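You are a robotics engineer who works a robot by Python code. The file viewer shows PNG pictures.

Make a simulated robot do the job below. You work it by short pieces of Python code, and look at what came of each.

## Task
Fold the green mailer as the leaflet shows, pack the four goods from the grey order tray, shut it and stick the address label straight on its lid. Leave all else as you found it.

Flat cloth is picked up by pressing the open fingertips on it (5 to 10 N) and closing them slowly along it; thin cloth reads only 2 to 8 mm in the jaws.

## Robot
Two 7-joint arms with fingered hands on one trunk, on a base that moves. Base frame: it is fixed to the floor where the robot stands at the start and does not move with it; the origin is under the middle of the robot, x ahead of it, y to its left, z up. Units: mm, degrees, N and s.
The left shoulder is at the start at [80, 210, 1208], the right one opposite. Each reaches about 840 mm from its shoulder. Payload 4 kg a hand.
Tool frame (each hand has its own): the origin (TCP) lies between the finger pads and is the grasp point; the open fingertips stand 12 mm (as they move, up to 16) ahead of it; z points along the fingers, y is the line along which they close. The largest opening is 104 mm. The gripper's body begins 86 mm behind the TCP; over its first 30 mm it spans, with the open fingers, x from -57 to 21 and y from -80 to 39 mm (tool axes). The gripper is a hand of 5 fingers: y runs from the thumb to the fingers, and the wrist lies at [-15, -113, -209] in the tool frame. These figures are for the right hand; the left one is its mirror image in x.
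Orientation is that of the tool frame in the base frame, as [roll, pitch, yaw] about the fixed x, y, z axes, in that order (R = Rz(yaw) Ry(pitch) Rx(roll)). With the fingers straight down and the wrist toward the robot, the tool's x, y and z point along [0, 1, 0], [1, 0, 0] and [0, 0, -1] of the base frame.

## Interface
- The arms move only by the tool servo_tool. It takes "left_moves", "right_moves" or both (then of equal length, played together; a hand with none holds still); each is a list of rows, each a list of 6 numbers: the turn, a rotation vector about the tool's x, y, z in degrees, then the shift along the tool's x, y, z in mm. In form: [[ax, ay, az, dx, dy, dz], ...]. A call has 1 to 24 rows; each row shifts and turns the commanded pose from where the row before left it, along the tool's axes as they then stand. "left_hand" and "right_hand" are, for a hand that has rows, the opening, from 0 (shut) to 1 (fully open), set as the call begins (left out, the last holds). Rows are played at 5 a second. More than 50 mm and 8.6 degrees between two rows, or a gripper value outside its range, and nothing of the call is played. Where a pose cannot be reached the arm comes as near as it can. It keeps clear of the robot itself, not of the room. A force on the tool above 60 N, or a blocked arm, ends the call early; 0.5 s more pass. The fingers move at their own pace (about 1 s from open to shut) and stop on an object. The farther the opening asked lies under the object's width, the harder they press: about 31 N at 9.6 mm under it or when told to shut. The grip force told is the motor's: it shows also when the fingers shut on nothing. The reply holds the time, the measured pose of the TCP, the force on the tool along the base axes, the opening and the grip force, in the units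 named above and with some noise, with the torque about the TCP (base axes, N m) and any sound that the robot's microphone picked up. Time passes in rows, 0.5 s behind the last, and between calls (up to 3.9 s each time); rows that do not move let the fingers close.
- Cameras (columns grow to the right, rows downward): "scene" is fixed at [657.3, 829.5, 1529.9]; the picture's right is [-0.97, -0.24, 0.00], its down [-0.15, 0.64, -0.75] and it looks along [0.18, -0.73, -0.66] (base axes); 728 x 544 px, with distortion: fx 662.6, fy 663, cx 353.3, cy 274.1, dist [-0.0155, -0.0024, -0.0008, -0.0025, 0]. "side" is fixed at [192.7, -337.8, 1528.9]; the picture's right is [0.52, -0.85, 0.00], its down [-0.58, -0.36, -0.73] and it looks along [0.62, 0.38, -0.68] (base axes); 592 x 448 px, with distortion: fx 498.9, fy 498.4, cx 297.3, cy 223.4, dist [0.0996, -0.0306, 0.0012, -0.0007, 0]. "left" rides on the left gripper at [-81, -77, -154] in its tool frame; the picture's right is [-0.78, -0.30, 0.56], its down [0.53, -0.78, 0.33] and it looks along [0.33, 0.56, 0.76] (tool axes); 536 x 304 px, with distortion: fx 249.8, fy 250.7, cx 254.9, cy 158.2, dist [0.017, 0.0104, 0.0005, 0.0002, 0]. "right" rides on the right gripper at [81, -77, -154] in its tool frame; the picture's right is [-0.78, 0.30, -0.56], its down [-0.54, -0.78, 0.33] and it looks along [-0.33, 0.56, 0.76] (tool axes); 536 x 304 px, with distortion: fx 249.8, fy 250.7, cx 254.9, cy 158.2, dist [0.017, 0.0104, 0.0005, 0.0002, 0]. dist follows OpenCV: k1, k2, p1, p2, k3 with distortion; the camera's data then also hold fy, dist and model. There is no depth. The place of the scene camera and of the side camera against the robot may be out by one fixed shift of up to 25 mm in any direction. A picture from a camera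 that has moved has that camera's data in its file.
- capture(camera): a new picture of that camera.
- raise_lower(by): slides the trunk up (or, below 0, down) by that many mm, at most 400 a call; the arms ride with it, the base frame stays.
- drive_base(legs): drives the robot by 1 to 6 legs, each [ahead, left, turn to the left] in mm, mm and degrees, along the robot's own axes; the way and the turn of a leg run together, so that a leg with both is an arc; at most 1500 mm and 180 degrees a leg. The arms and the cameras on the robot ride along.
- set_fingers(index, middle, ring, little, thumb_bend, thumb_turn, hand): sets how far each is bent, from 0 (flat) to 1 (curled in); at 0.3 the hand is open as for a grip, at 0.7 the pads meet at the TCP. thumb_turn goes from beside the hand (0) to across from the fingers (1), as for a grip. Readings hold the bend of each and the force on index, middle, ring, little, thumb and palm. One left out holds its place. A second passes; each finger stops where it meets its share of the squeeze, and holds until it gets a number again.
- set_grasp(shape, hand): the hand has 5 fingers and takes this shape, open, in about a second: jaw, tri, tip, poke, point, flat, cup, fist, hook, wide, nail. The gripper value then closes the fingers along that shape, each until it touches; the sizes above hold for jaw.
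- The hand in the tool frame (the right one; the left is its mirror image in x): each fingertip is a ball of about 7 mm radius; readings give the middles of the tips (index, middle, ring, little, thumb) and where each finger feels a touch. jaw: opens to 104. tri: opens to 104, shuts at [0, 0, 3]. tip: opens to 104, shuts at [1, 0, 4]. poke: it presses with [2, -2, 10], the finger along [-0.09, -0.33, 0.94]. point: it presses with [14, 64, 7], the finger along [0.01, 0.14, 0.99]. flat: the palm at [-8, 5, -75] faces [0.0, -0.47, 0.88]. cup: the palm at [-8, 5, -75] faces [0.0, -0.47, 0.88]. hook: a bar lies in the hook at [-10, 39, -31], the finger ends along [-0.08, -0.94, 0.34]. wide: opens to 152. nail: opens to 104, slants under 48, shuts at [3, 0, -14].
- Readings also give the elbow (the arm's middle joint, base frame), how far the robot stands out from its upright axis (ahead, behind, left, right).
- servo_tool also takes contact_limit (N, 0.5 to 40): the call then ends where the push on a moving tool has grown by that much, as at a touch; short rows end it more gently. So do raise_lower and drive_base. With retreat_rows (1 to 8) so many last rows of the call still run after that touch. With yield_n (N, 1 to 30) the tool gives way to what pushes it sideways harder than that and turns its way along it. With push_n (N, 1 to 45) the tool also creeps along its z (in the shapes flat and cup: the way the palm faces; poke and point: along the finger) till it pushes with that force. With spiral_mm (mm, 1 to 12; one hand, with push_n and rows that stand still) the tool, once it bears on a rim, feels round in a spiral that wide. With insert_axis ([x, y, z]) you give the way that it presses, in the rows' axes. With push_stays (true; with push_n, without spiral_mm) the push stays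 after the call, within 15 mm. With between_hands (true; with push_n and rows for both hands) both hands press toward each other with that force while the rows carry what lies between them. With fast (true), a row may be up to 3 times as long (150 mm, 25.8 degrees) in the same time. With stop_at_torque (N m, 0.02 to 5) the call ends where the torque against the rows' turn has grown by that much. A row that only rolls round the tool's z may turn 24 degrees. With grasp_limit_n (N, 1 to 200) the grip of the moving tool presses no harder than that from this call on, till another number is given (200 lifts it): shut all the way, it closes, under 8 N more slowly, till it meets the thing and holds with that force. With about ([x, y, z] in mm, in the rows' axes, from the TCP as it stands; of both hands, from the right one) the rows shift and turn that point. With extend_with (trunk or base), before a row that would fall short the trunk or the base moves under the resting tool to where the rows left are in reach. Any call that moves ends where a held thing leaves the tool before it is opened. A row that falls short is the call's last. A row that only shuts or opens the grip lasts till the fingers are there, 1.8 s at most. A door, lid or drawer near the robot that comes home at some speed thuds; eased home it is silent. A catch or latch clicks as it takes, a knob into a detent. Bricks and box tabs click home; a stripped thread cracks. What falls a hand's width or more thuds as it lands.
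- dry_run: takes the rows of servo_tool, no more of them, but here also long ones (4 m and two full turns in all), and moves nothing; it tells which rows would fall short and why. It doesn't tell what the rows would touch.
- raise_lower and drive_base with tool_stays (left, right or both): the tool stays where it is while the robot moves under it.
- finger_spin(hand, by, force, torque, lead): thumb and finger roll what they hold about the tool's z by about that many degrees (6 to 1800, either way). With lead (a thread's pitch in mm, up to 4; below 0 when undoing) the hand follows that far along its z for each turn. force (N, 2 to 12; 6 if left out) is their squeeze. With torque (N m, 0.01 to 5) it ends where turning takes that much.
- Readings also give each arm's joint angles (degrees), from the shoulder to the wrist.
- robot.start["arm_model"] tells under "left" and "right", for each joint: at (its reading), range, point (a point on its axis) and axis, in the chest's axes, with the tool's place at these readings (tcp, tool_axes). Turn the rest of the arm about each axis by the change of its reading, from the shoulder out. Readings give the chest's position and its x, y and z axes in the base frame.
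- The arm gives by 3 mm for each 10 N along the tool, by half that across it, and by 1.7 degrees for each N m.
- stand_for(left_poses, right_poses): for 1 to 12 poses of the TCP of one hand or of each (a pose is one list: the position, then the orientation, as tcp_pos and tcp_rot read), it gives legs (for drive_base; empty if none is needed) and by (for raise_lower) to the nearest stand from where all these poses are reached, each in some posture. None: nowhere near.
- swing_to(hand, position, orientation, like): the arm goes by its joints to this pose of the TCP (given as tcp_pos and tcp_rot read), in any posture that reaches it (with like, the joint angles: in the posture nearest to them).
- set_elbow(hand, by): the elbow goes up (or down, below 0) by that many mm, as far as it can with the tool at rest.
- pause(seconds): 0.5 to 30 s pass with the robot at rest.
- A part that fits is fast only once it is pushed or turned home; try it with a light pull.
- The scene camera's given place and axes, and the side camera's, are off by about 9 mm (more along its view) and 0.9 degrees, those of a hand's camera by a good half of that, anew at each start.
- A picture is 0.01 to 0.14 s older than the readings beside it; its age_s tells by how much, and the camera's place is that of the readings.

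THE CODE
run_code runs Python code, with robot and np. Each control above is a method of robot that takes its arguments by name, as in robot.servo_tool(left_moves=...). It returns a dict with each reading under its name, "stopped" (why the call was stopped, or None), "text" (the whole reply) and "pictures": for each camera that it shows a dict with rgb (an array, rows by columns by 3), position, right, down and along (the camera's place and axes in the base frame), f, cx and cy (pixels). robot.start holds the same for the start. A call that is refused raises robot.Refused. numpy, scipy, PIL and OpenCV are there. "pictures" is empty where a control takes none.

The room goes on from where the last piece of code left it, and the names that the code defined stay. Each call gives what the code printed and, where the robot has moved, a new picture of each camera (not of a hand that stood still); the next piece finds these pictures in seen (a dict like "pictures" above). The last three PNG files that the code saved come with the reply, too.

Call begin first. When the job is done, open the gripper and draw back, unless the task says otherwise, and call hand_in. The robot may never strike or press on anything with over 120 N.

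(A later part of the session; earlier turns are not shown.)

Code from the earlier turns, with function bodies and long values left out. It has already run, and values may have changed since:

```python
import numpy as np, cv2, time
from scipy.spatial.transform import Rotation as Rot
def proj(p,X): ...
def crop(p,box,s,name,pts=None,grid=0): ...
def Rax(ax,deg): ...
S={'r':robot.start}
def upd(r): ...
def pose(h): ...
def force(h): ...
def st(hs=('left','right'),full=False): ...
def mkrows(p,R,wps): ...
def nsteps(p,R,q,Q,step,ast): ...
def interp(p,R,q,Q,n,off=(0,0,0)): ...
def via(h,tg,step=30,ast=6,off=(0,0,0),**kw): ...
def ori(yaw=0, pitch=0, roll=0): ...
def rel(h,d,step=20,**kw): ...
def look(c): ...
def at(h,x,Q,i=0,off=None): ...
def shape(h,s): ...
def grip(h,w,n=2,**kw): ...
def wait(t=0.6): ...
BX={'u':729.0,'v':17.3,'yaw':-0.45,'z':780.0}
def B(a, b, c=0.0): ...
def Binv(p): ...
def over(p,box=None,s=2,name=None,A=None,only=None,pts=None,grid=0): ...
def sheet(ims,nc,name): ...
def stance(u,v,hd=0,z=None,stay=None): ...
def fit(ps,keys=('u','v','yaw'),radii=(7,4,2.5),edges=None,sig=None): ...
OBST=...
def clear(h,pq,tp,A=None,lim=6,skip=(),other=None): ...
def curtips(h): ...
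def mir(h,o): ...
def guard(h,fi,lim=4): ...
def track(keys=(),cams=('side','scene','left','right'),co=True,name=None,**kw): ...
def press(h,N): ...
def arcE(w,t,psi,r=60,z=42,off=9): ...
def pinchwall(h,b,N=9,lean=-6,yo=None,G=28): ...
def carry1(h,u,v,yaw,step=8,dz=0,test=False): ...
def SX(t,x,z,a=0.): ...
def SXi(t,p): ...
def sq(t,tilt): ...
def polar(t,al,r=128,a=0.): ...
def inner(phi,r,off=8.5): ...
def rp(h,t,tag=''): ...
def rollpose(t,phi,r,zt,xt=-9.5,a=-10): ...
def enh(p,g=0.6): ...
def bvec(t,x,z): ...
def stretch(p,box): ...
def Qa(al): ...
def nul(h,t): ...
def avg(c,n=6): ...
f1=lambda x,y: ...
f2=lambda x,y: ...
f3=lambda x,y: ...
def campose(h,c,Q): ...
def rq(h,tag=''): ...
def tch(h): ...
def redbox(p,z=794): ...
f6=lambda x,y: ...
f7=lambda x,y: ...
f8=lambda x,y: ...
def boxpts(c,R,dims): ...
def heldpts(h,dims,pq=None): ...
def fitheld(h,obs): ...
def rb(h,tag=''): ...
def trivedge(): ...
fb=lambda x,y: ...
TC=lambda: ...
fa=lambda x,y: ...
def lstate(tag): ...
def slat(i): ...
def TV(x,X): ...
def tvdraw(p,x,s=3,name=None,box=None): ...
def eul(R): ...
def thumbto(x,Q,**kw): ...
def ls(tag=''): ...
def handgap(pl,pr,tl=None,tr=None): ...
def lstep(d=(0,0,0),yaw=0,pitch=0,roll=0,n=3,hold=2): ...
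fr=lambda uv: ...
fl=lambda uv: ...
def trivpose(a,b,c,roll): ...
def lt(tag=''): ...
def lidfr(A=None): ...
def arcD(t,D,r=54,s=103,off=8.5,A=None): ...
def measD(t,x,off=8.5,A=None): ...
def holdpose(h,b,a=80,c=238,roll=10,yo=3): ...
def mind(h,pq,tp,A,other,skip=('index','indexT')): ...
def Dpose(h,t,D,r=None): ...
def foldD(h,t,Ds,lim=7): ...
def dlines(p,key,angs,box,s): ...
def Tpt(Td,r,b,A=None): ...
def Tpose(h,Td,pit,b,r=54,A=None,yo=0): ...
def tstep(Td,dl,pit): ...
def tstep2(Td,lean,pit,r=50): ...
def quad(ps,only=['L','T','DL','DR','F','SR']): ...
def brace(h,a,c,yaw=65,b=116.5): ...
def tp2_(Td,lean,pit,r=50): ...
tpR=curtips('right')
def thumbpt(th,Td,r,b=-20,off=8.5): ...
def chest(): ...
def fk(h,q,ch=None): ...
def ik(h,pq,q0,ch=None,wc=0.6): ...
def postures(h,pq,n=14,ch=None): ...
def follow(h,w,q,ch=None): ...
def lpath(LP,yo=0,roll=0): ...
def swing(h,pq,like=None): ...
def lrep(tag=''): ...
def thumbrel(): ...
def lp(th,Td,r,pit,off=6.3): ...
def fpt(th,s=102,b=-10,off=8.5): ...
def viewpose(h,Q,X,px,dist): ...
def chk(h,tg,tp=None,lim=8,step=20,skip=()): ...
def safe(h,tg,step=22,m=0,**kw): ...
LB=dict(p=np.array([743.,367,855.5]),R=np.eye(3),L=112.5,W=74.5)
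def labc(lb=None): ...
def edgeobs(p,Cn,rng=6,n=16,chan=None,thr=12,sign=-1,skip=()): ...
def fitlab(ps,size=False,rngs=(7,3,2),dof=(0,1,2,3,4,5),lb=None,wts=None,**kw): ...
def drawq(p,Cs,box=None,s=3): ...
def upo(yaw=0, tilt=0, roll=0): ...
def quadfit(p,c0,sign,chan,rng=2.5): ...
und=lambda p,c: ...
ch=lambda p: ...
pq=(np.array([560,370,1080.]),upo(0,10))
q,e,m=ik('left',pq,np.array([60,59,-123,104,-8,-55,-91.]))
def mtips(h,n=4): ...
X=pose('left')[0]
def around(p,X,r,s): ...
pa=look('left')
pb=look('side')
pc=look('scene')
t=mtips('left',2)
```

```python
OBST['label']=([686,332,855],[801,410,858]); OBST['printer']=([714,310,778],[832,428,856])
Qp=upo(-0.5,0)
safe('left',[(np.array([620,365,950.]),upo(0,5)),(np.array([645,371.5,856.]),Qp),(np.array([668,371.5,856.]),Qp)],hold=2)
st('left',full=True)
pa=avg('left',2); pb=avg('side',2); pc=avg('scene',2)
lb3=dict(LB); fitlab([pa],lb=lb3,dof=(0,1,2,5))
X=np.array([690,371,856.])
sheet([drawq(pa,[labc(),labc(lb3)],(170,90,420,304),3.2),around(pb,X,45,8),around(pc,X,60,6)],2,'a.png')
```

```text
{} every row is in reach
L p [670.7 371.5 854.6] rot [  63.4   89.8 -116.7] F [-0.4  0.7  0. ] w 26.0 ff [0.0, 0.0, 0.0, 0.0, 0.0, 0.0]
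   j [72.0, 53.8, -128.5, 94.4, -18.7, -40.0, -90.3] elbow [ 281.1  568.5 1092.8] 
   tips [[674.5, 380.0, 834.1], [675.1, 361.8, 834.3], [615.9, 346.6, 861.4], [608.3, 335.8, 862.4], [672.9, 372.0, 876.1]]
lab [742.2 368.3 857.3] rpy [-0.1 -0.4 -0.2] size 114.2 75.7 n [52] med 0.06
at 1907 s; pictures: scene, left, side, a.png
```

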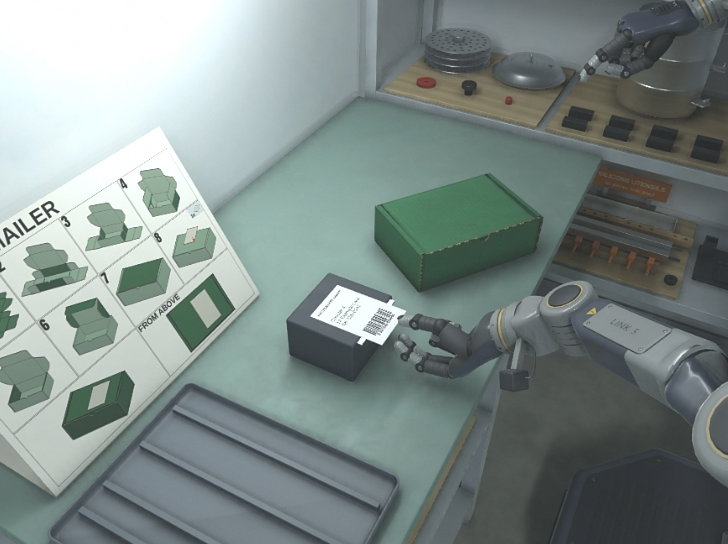

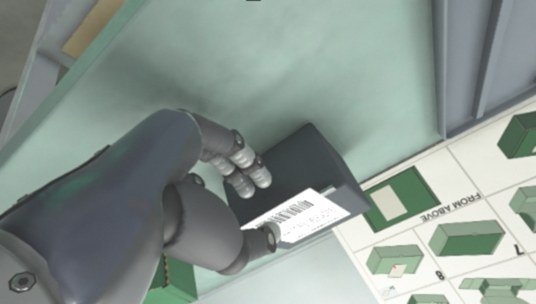

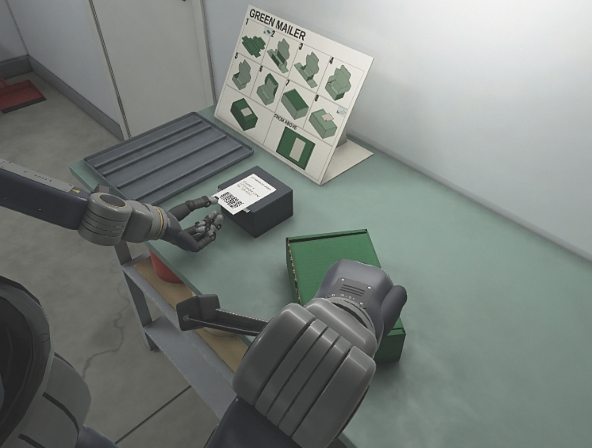

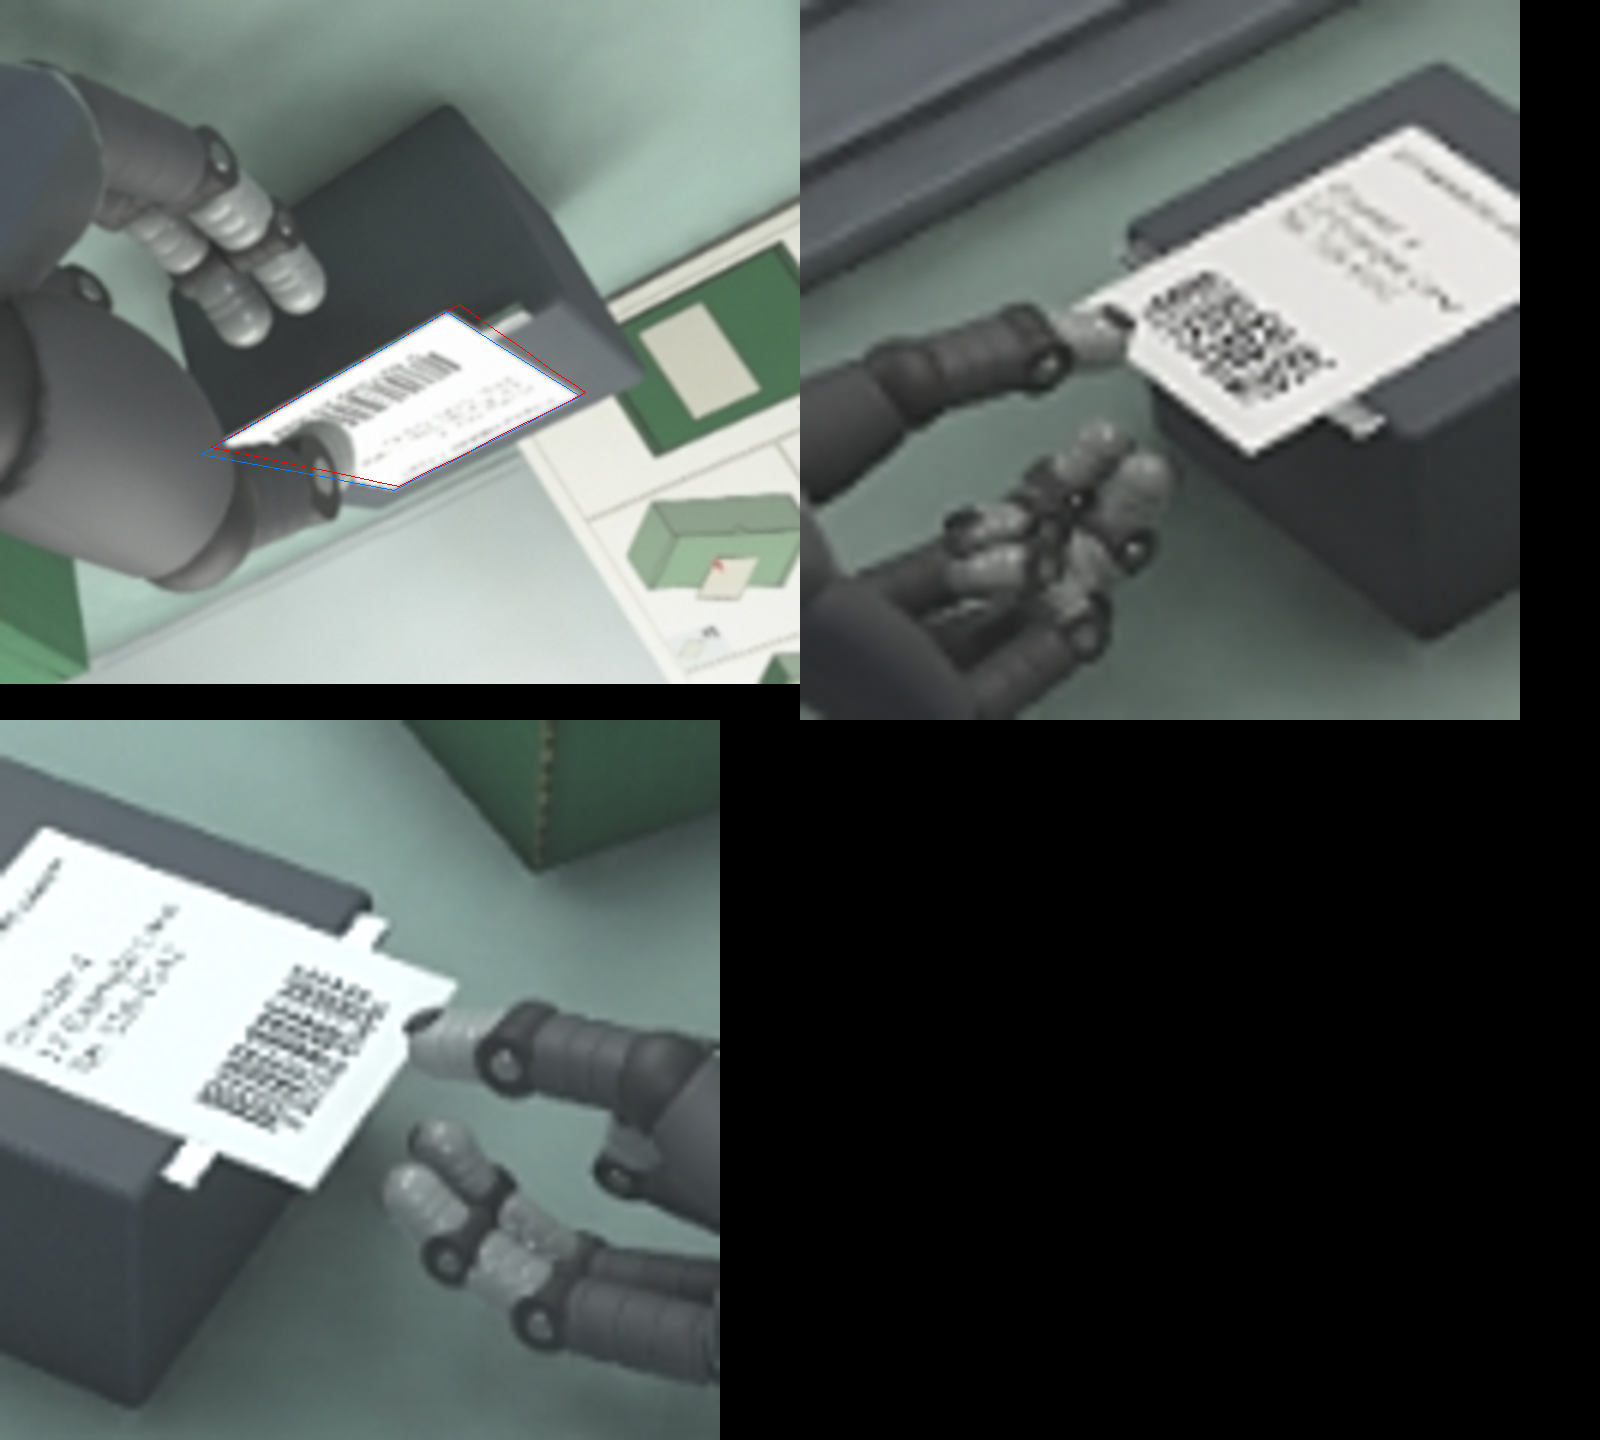

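```python
def mpose(h,n=4):
    P=[];Rs=[]
    for i in range(n):
        wait(0.5); p,R=pose(h); P.append(p); Rs.append(R)
    return np.mean(P,0),Rot.from_matrix(np.array(Rs)).mean().as_matrix()
def fine(h,q,Q,n=4,step=5,ast=2,hold=1,cur=None,**kw):
    p,R=cur or mpose(h,n); w=interp(p,R,q,Q,nsteps(p,R,q,Q,step,ast)); rows=mkrows(p,R,w)+[[0.]*6]*hold
    r=upd(robot.servo_tool(**{h+'_moves':rows},**kw))
    if r['stopped']: print('stopped:',r['stopped'])
    return r
fine('left',np.array([693.5,369.5,856.5]),Qp)
print(mpose('left')[0])
grip('left',0.09,4); print(S['r']['left_finger forces'],S['r']['left_gripper_width'])
pa0=avg('left',1)
grip('left',0,8,grasp_limit_n=7)
print(S['r']['text'])
print(mtips('left',3))
pa=avg('left',2); pb=avg('side',2); pc=avg('scene',2)
X=np.array([720,371,856.])
sheet([crop(pa0,(170,90,420,304),3.2,None),crop(pa,(170,90,420,304),3.2,None),around(pb,X,45,8),around(pc,X,60,6)],2,'a.png')
```

```text
[692.4 369.4 857.2]
[0.1, 0.0, 0.0, 0.1, 0.0, 0.0] 10.2
t: 1916.0
left_tcp_pos: [764.4, 177.6, 857.3]
left_tcp_rot: [-89.8, 0.0, -105.8]
left_wrist_force: [0.5, -0.6, -0.2]
left_mean force: [-0.09, 0.08, -0.15]
left_torque: [0.0, -0.02, -0.02]
left_gripper_width: 0.1
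left_finger_force: 7.1
left_shape: tri
left_bend: [0.7, 0.71, 1.0, 1.0, 0.7, 1.0]
left_finger forces: [2.8, 3.4, 0.0, 0.0, 6.3, 0.1]
left_fingertips: [[-8.3, 5.3, 3.4], [9.4, 5.7, 3.6], [25.2, -6.1, -65.1], [35.3, -6.0, -71.0], [0.1, -5.8, 3.2]]
left_touch: [[-8.7, 1.4, 2.7], [8.7, -0.2, 4.0], -, -, [-0.3, -0.4, 2.4]]
left_joint angles: [68.0, 54.2, -125.1, 91.3, -16.2, -38.8, -91.4]
left_elbow: [434.1, 466.9, 1094.5]
right_tcp_pos: [486.7, -225.0, 1061.5]
right_tcp_rot: [165.2, 0.0, 100.0]
right_wrist_force: [0.0, -0.3, -0.2]
right_mean force: [0.11, 0.02, -0.04]
right_torque: [0.01, 0.01, -0.03]
right_gripper_width: 0.0
right_finger_force: 0.0
right_shape: point
right_bend: [0.29, 1.0, 1.0, 1.0, 0.98, 0.87]
right_finger forces: [0.0, 0.0, 0.0, 0.1, 0.0, 0.0]
right_fingertips: [[13.6, 61.8, -0.1], [-9.8, -6.8, -58.1], [-24.9, -9.0, -61.8], [-37.3, -9.5, -67.5], [18.6, 31.0, -26.6]]
right_joint angles: [47.0, 14.6, -22.7, 137.0, 42.3, -103.4, -19.3]
right_elbow: [210.6, -207.6, 963.0]
left joints allow a turn about the tool's z of: [160.0, -340.0]
trunk travel left (down, up): [-635.0, 205.0]
robot x, y, heading: [164.0, 73.7, -14.5]
stands out: [566.0, 270.0, 521.0, 334.0]
chest position: [168.1, 73.3, 1259.9]
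chest axes: [[0.9671, -0.2545, -0.0018], [0.2545, 0.9671, -0.0004], [0.0018, -0.0001, 1.0]]
[[ -8.3   5.3   3.4]
 [  9.4   5.7   3.6]
 [ 24.9  -3.3 -65.6]
 [ 36.   -5.2 -70.4]
 [  0.1  -5.8   3.2]]
at 1918 s; pictures: scene, left, side, a.png
```

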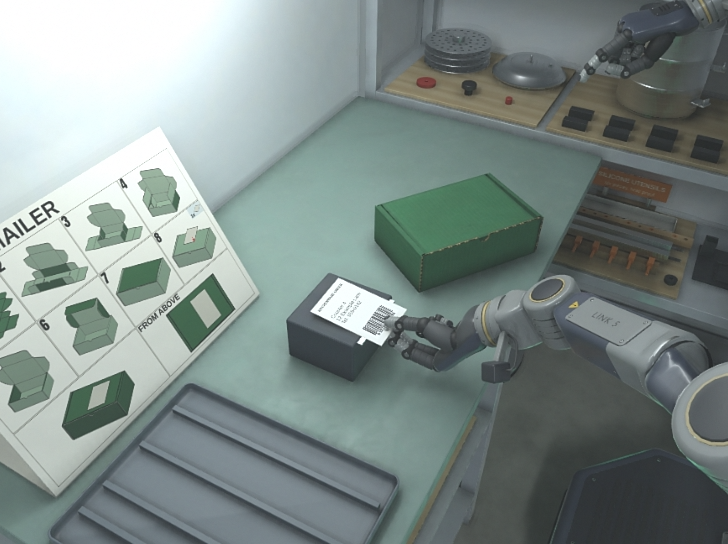

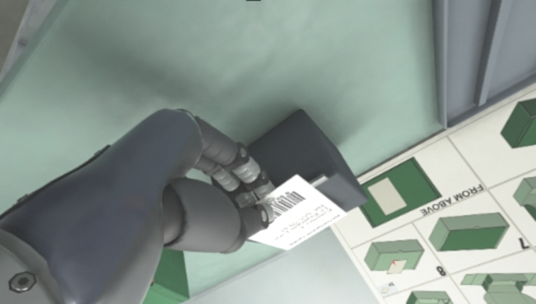

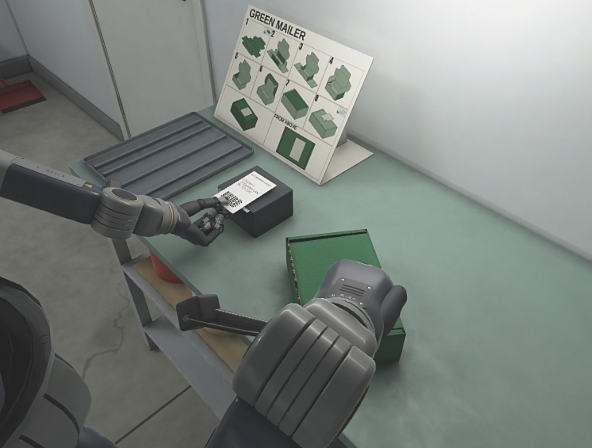

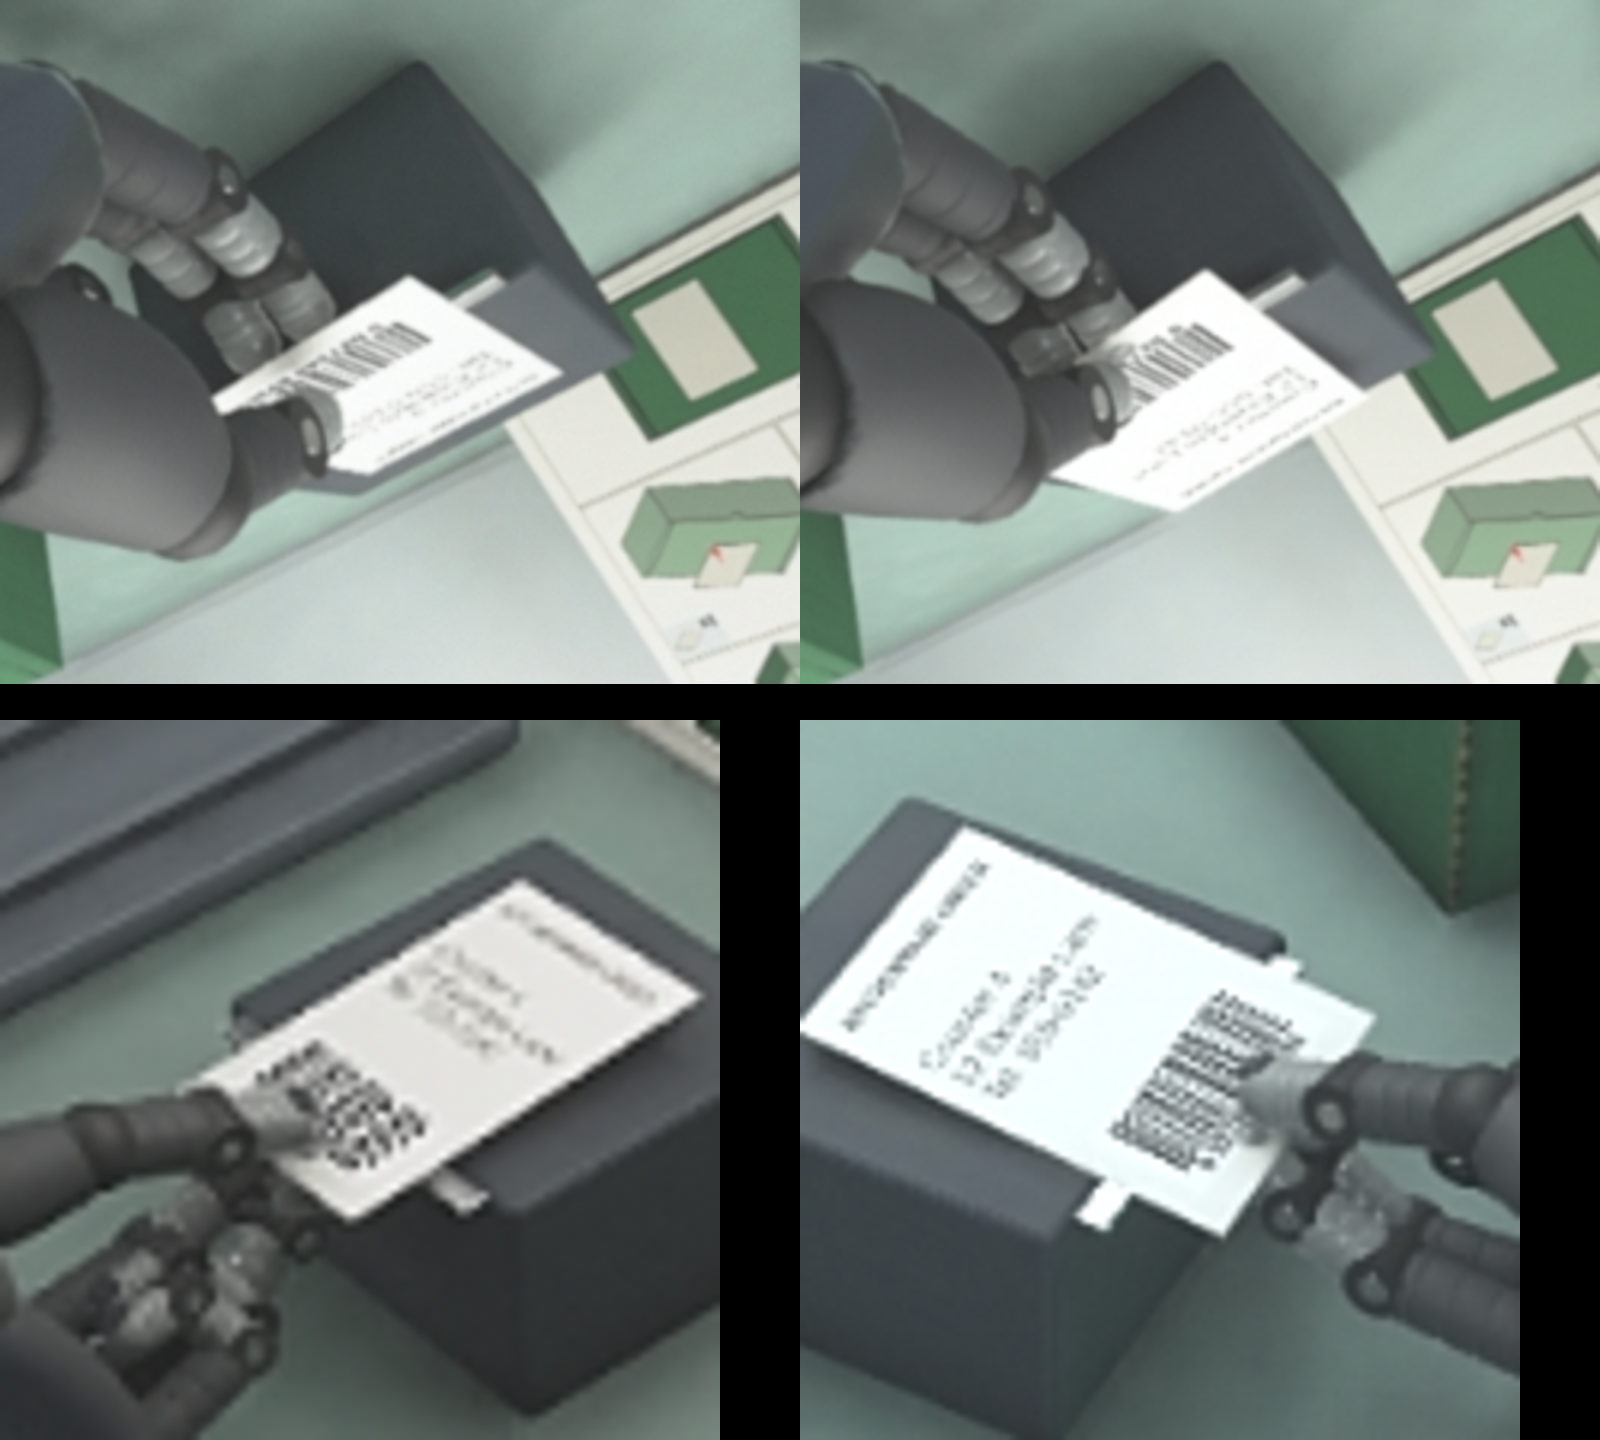

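```python
rel('left',(-4,0,15),step=3); print(S['r']['left_finger forces'],force('left'))
rel('left',(-10,0,45),step=8,hold=2); print(S['r']['left_finger forces'],force('left'))
p,R=mpose('left'); pa=avg('left',3); pb=avg('side',3); pc=avg('scene',3)
LB['R']=Rax('y',-7); LB['p']=p+R@[0,0,3.5]+LB['R']@[46,0,0]
fitlab([pb,pc],rngs=(5,3,2),thr=20)
lb3=dict(LB); fitlab([pa],lb=lb3,rngs=(6,3,2),thr=5)
print('in hand',(LB['p']-p)@R,(lb3['p']-p)@R)
sheet([drawq(q,[labc(),labc(lb3)]) for q in (pa,pb,pc)],2,'a.png')
```

```text
[2.8, 3.3, 0.0, 0.1, 6.2, 0.0] [-0.5  0.2 -0.4]
[2.9, 3.3, 0.1, 0.0, 6.2, 0.0] [-0.1 -0.3 -0.3]
lab [728.7 367.2 921.4] rpy [-4.2 -4.7 -1.1] size 114.2 75.7 n [55, 57] med 0.17
lab [726.8 366.7 920.9] rpy [-4.  -4.8 -0.9] size 114.2 75.7 n [50] med 0.04
in hand [ 0.7 -3.7 50.7] [ 1.1 -3.2 48.8]
at 1923 s; pictures: scene, left, side, a.png
```

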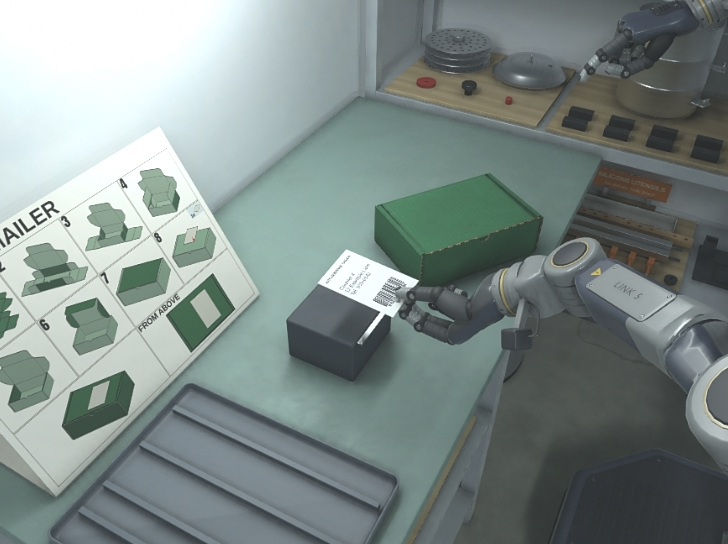

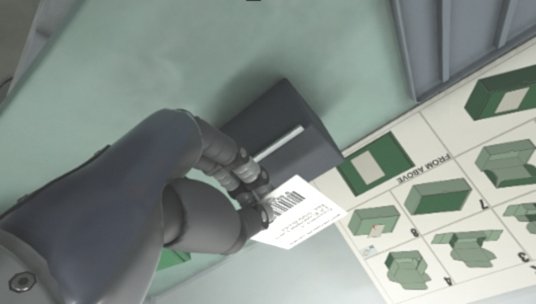

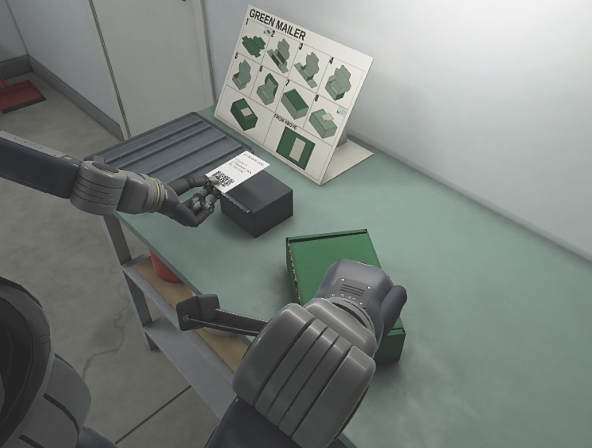

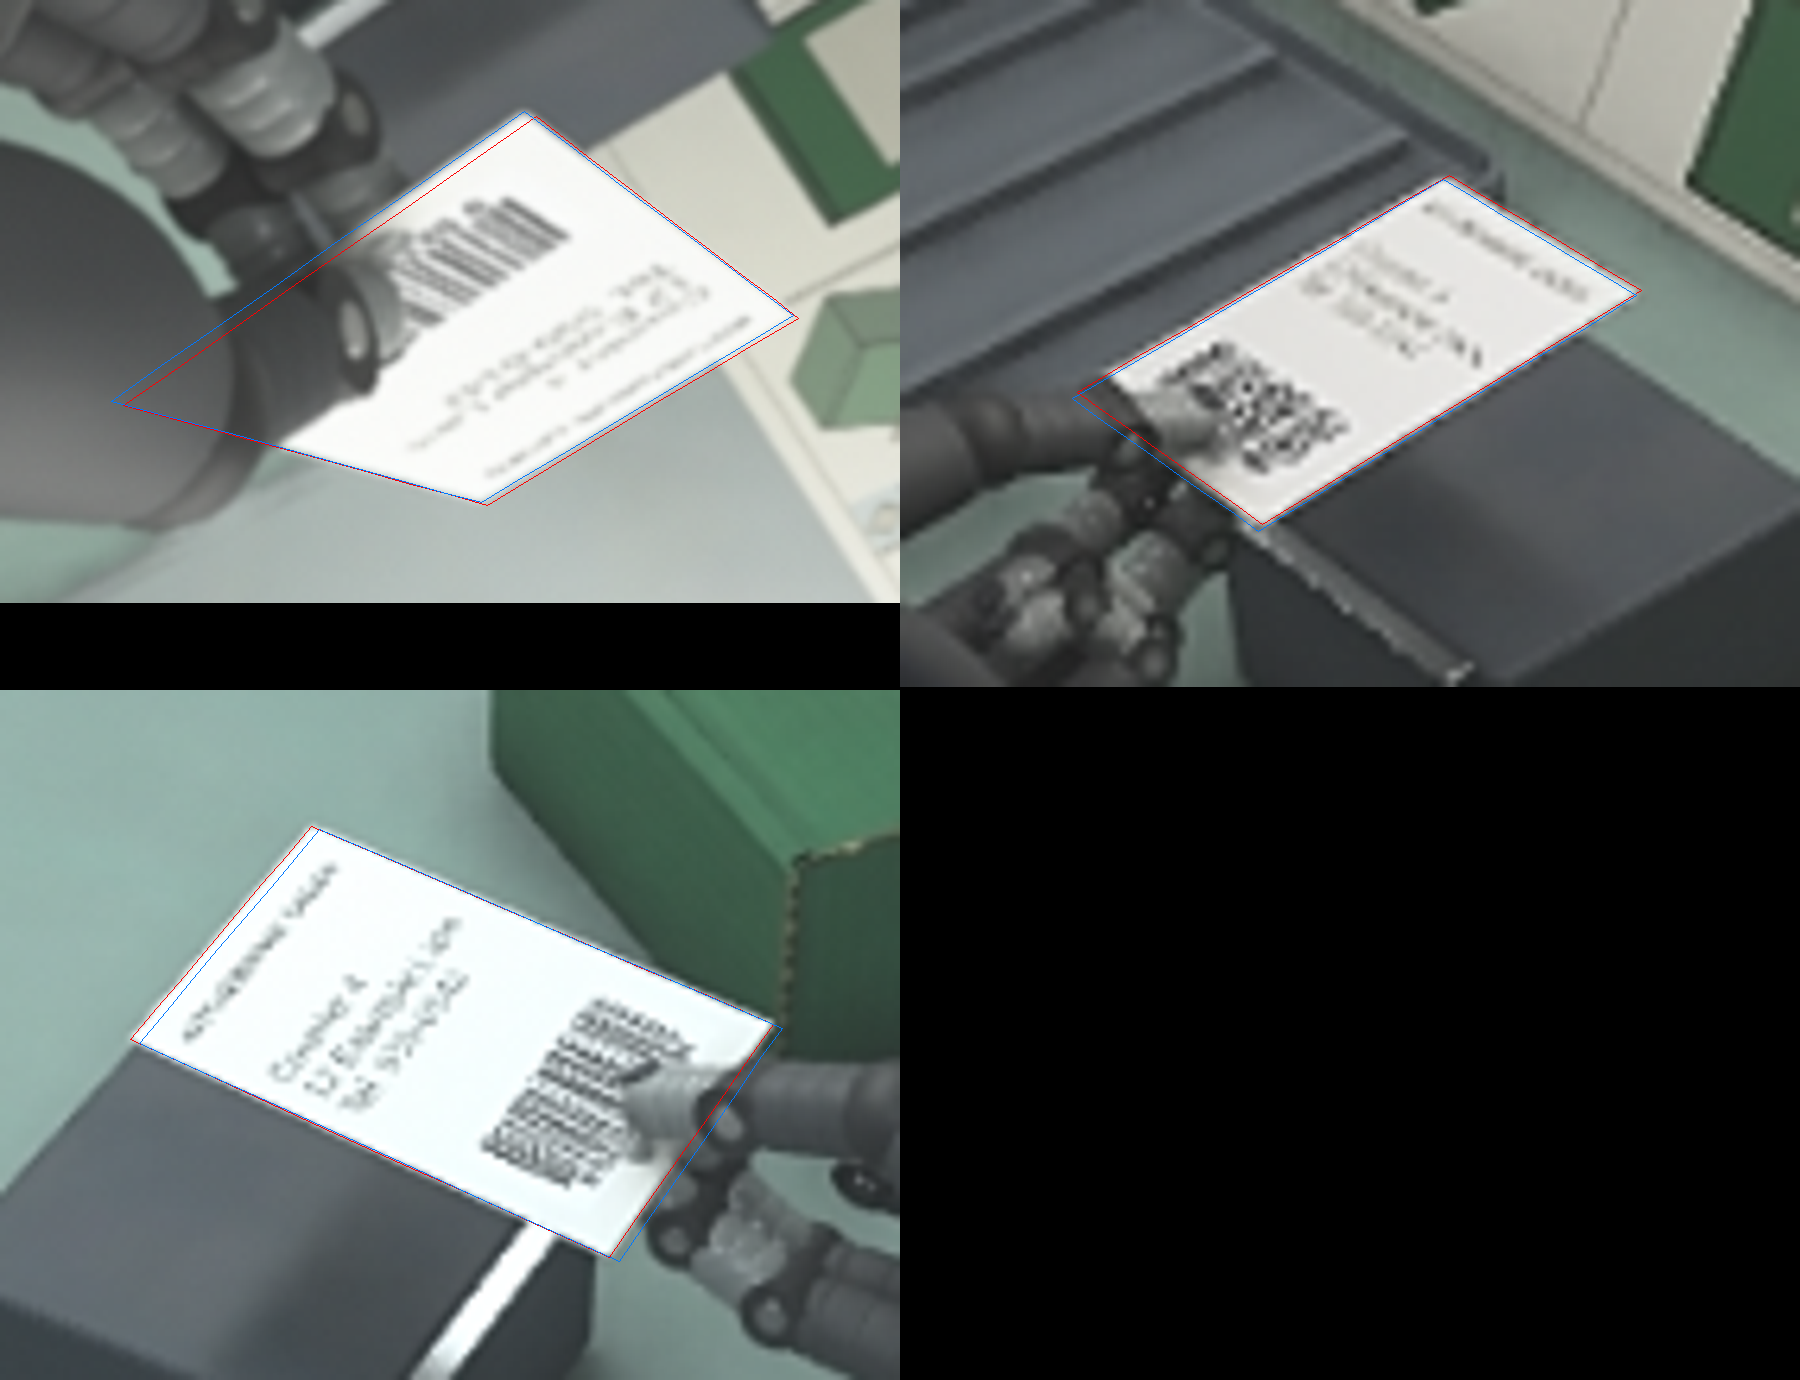

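```python
GLp=((LB['p']+lb3['p'])/2-p)@R; GLR=R.T@Rot.from_matrix(np.array([LB['R'],lb3['R']])).mean().as_matrix()
OBST.pop('label')
def labfromhand(pq=None):
    p,R=pq or pose('left'); LB['p']=p+R@GLp; LB['R']=R@GLR
def handfor(phi,dz=0,da=0,db=0,dyaw=0,roll=0):
    Rl=Rax('z',BX['yaw']+dyaw)@Rax('y',phi)@Rax('x',roll); far=B(LB['L']/2+da,-20+db,LIDC+dz); c=far-Rl@[LB['L']/2,0,0]
    Rh=Rl@GLR.T; return c-Rh@GLp,Rh
LIDC=75.5
for phi in (18,22,26,30): print(phi,Binv(handfor(phi)[0]),clear('left',handfor(phi),curtips('left'),lim=15))
for yaw,pit,roll in ((45,-10,10),(55,-10,10),(65,-10,0),(55,-20,0),(40,-20,0),(70,-20,10)):
    pq=at('right',B(51,-20,85),ori(yaw,pit,roll)); cam=pq[0]+pq[1]@[81,-77,-154]
    print(yaw,pit,roll,clear('right',pq,tpR,lim=20,skip=('indexT',)),handgap(handfor(24),pq),'cam',Binv(cam),ik('right',pq,np.array(S['r']['right_joint angles']))[1:])
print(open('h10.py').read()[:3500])
```

```text
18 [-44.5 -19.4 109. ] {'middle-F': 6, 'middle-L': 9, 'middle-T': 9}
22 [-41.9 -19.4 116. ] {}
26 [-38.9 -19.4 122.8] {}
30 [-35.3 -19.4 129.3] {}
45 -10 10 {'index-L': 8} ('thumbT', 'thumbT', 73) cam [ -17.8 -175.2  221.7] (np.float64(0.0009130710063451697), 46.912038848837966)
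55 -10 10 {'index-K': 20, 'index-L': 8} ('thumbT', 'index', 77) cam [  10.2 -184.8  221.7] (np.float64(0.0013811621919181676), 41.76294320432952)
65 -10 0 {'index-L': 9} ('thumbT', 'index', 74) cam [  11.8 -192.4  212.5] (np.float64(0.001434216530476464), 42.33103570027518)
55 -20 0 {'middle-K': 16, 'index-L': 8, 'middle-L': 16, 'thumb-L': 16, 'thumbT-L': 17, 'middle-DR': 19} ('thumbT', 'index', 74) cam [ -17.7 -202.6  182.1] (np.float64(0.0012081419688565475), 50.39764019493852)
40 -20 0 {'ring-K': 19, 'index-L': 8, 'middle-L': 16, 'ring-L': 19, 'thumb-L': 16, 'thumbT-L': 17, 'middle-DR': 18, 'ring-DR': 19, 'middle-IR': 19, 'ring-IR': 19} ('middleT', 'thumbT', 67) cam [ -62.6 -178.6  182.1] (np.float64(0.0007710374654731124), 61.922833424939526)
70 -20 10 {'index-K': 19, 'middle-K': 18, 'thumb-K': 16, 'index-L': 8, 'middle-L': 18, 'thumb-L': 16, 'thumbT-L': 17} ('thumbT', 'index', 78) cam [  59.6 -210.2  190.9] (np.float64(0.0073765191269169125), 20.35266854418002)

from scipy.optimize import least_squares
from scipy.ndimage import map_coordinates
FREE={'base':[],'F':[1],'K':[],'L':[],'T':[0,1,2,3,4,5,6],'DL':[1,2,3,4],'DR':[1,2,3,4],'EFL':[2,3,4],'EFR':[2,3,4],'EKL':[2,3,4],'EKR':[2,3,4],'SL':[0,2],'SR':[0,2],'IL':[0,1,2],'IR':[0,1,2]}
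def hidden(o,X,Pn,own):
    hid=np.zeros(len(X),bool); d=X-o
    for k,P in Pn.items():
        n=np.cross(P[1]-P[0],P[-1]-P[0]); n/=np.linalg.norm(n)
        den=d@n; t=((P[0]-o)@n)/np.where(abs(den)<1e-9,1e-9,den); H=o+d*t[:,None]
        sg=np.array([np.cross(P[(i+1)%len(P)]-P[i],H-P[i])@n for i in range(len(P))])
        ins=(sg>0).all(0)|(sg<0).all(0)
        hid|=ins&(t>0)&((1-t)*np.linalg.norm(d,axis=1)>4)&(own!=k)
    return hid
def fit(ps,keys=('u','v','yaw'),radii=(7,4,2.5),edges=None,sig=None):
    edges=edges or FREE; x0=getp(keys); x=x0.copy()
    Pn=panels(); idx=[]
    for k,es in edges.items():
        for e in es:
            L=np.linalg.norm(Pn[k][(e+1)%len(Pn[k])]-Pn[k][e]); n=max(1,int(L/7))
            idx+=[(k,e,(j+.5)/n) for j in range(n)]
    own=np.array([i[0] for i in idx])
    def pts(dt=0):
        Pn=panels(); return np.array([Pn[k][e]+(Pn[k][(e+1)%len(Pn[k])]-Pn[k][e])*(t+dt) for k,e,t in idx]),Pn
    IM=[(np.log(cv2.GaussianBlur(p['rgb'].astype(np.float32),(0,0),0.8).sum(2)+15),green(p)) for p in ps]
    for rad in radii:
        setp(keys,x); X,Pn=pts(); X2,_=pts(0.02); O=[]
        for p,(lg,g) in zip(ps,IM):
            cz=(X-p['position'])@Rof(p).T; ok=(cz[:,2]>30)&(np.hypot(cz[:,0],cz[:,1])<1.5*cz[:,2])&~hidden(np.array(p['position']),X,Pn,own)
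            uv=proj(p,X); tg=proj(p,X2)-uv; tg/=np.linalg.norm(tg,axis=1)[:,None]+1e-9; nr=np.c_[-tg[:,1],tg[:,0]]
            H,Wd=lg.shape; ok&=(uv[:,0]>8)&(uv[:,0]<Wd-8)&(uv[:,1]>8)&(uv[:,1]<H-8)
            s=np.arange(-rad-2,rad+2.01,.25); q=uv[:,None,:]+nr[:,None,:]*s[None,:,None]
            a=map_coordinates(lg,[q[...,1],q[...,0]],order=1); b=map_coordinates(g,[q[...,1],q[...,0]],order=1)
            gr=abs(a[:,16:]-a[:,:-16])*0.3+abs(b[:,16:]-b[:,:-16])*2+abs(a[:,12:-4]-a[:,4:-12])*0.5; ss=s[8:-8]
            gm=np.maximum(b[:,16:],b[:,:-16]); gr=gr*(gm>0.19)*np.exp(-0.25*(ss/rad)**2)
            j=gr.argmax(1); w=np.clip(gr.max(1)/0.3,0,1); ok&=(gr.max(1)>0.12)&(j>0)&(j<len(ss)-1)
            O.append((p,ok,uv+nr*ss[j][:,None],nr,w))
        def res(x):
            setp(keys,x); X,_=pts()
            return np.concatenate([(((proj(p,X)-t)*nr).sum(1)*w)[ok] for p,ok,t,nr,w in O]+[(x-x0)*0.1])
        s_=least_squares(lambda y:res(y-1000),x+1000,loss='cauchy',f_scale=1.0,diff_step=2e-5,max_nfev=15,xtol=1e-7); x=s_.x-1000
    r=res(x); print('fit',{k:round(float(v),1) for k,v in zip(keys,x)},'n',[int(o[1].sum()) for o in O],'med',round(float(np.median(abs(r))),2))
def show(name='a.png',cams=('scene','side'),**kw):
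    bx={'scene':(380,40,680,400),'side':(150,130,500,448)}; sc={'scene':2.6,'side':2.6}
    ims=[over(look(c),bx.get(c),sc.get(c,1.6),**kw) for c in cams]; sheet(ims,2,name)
at 1923 s; pictures: none, as the robot has not moved
```

```python
hv=handfor(22,dz=40)
tg=[(np.array([670,340,965.]),upo(-5,5)),(np.array([665,200,965.]),upo(-22,17)),hv]
assert chk('left',tg)>5
via('left',tg,step=12,ast=2.5,hold=2); print(S['r']['left_finger forces']); st('left',full=True)
QR=ori(50,-10,10)
safe('right',[at('right',B(40,-140,190),ori(40,-12,5)),at('right',B(72,-55,135),QR)],m=5,hold=2)
pl=mpose('left'); labfromhand(pl)
ps=[avg(c,3) for c in ('side','scene','left','right')]
CE={'F':[0,1,2,3],'L':[0,1,2,3],'SL':[0,1,2,3],'SR':[0,1,2,3],'K':[0,2,3]}
B0=dict(BX)
for q in ps:
    BX.update(B0); fit([q],edges=CE,radii=(4,3,2))
BX.update(B0); fit(ps,edges=CE,radii=(4,3,2))
sheet([over(ps[3],(0,0,340,304),2.6,only=list(CE),pts=labc()),over(ps[2],(150,0,536,304),2.4,only=list(CE),pts=labc()),over(ps[0],(260,200,440,380),4.6,only=list(CE),pts=labc()),over(ps[1],(360,110,560,310),4.2,only=list(CE),pts=labc())],2,'a.png')
```

```text
{} every row is in reach
[3.4, 3.4, 0.0, 0.0, 6.7, 0.0]
L p [667.3  78.4 933.2] rot [ -8.8  63.  136.1] F [0.3 0.6 0.3] w 0.1 ff [3.4, 3.4, 0.0, 0.0, 6.7, 0.0]
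   j [14.4, 82.3, -110.3, 91.0, 56.3, -55.4, -125.9] elbow [ 502.   417.2 1228.8] 
   tips [[672.9, 85.0, 927.5], [662.5, 70.8, 925.9], [605.1, 90.0, 963.8], [595.7, 82.9, 966.9], [671.5, 74.9, 936.9]]
{} every row is in reach
fit {'u': 712.2, 'v': 69.2, 'yaw': -35.1} n [144] med 0.46
fit {'u': 713.4, 'v': 66.6, 'yaw': -35.4} n [215] med 0.29
fit {'u': 713.8, 'v': 68.3, 'yaw': -34.8} n [123] med 0.2
fit {'u': 712.7, 'v': 70.7, 'yaw': -34.3} n [85] med 0.5
fit {'u': 713.4, 'v': 68.4, 'yaw': -35.2} n [157, 217, 121, 110] med 0.51
at 1935 s; pictures: scene, right, left, side, a.png
```

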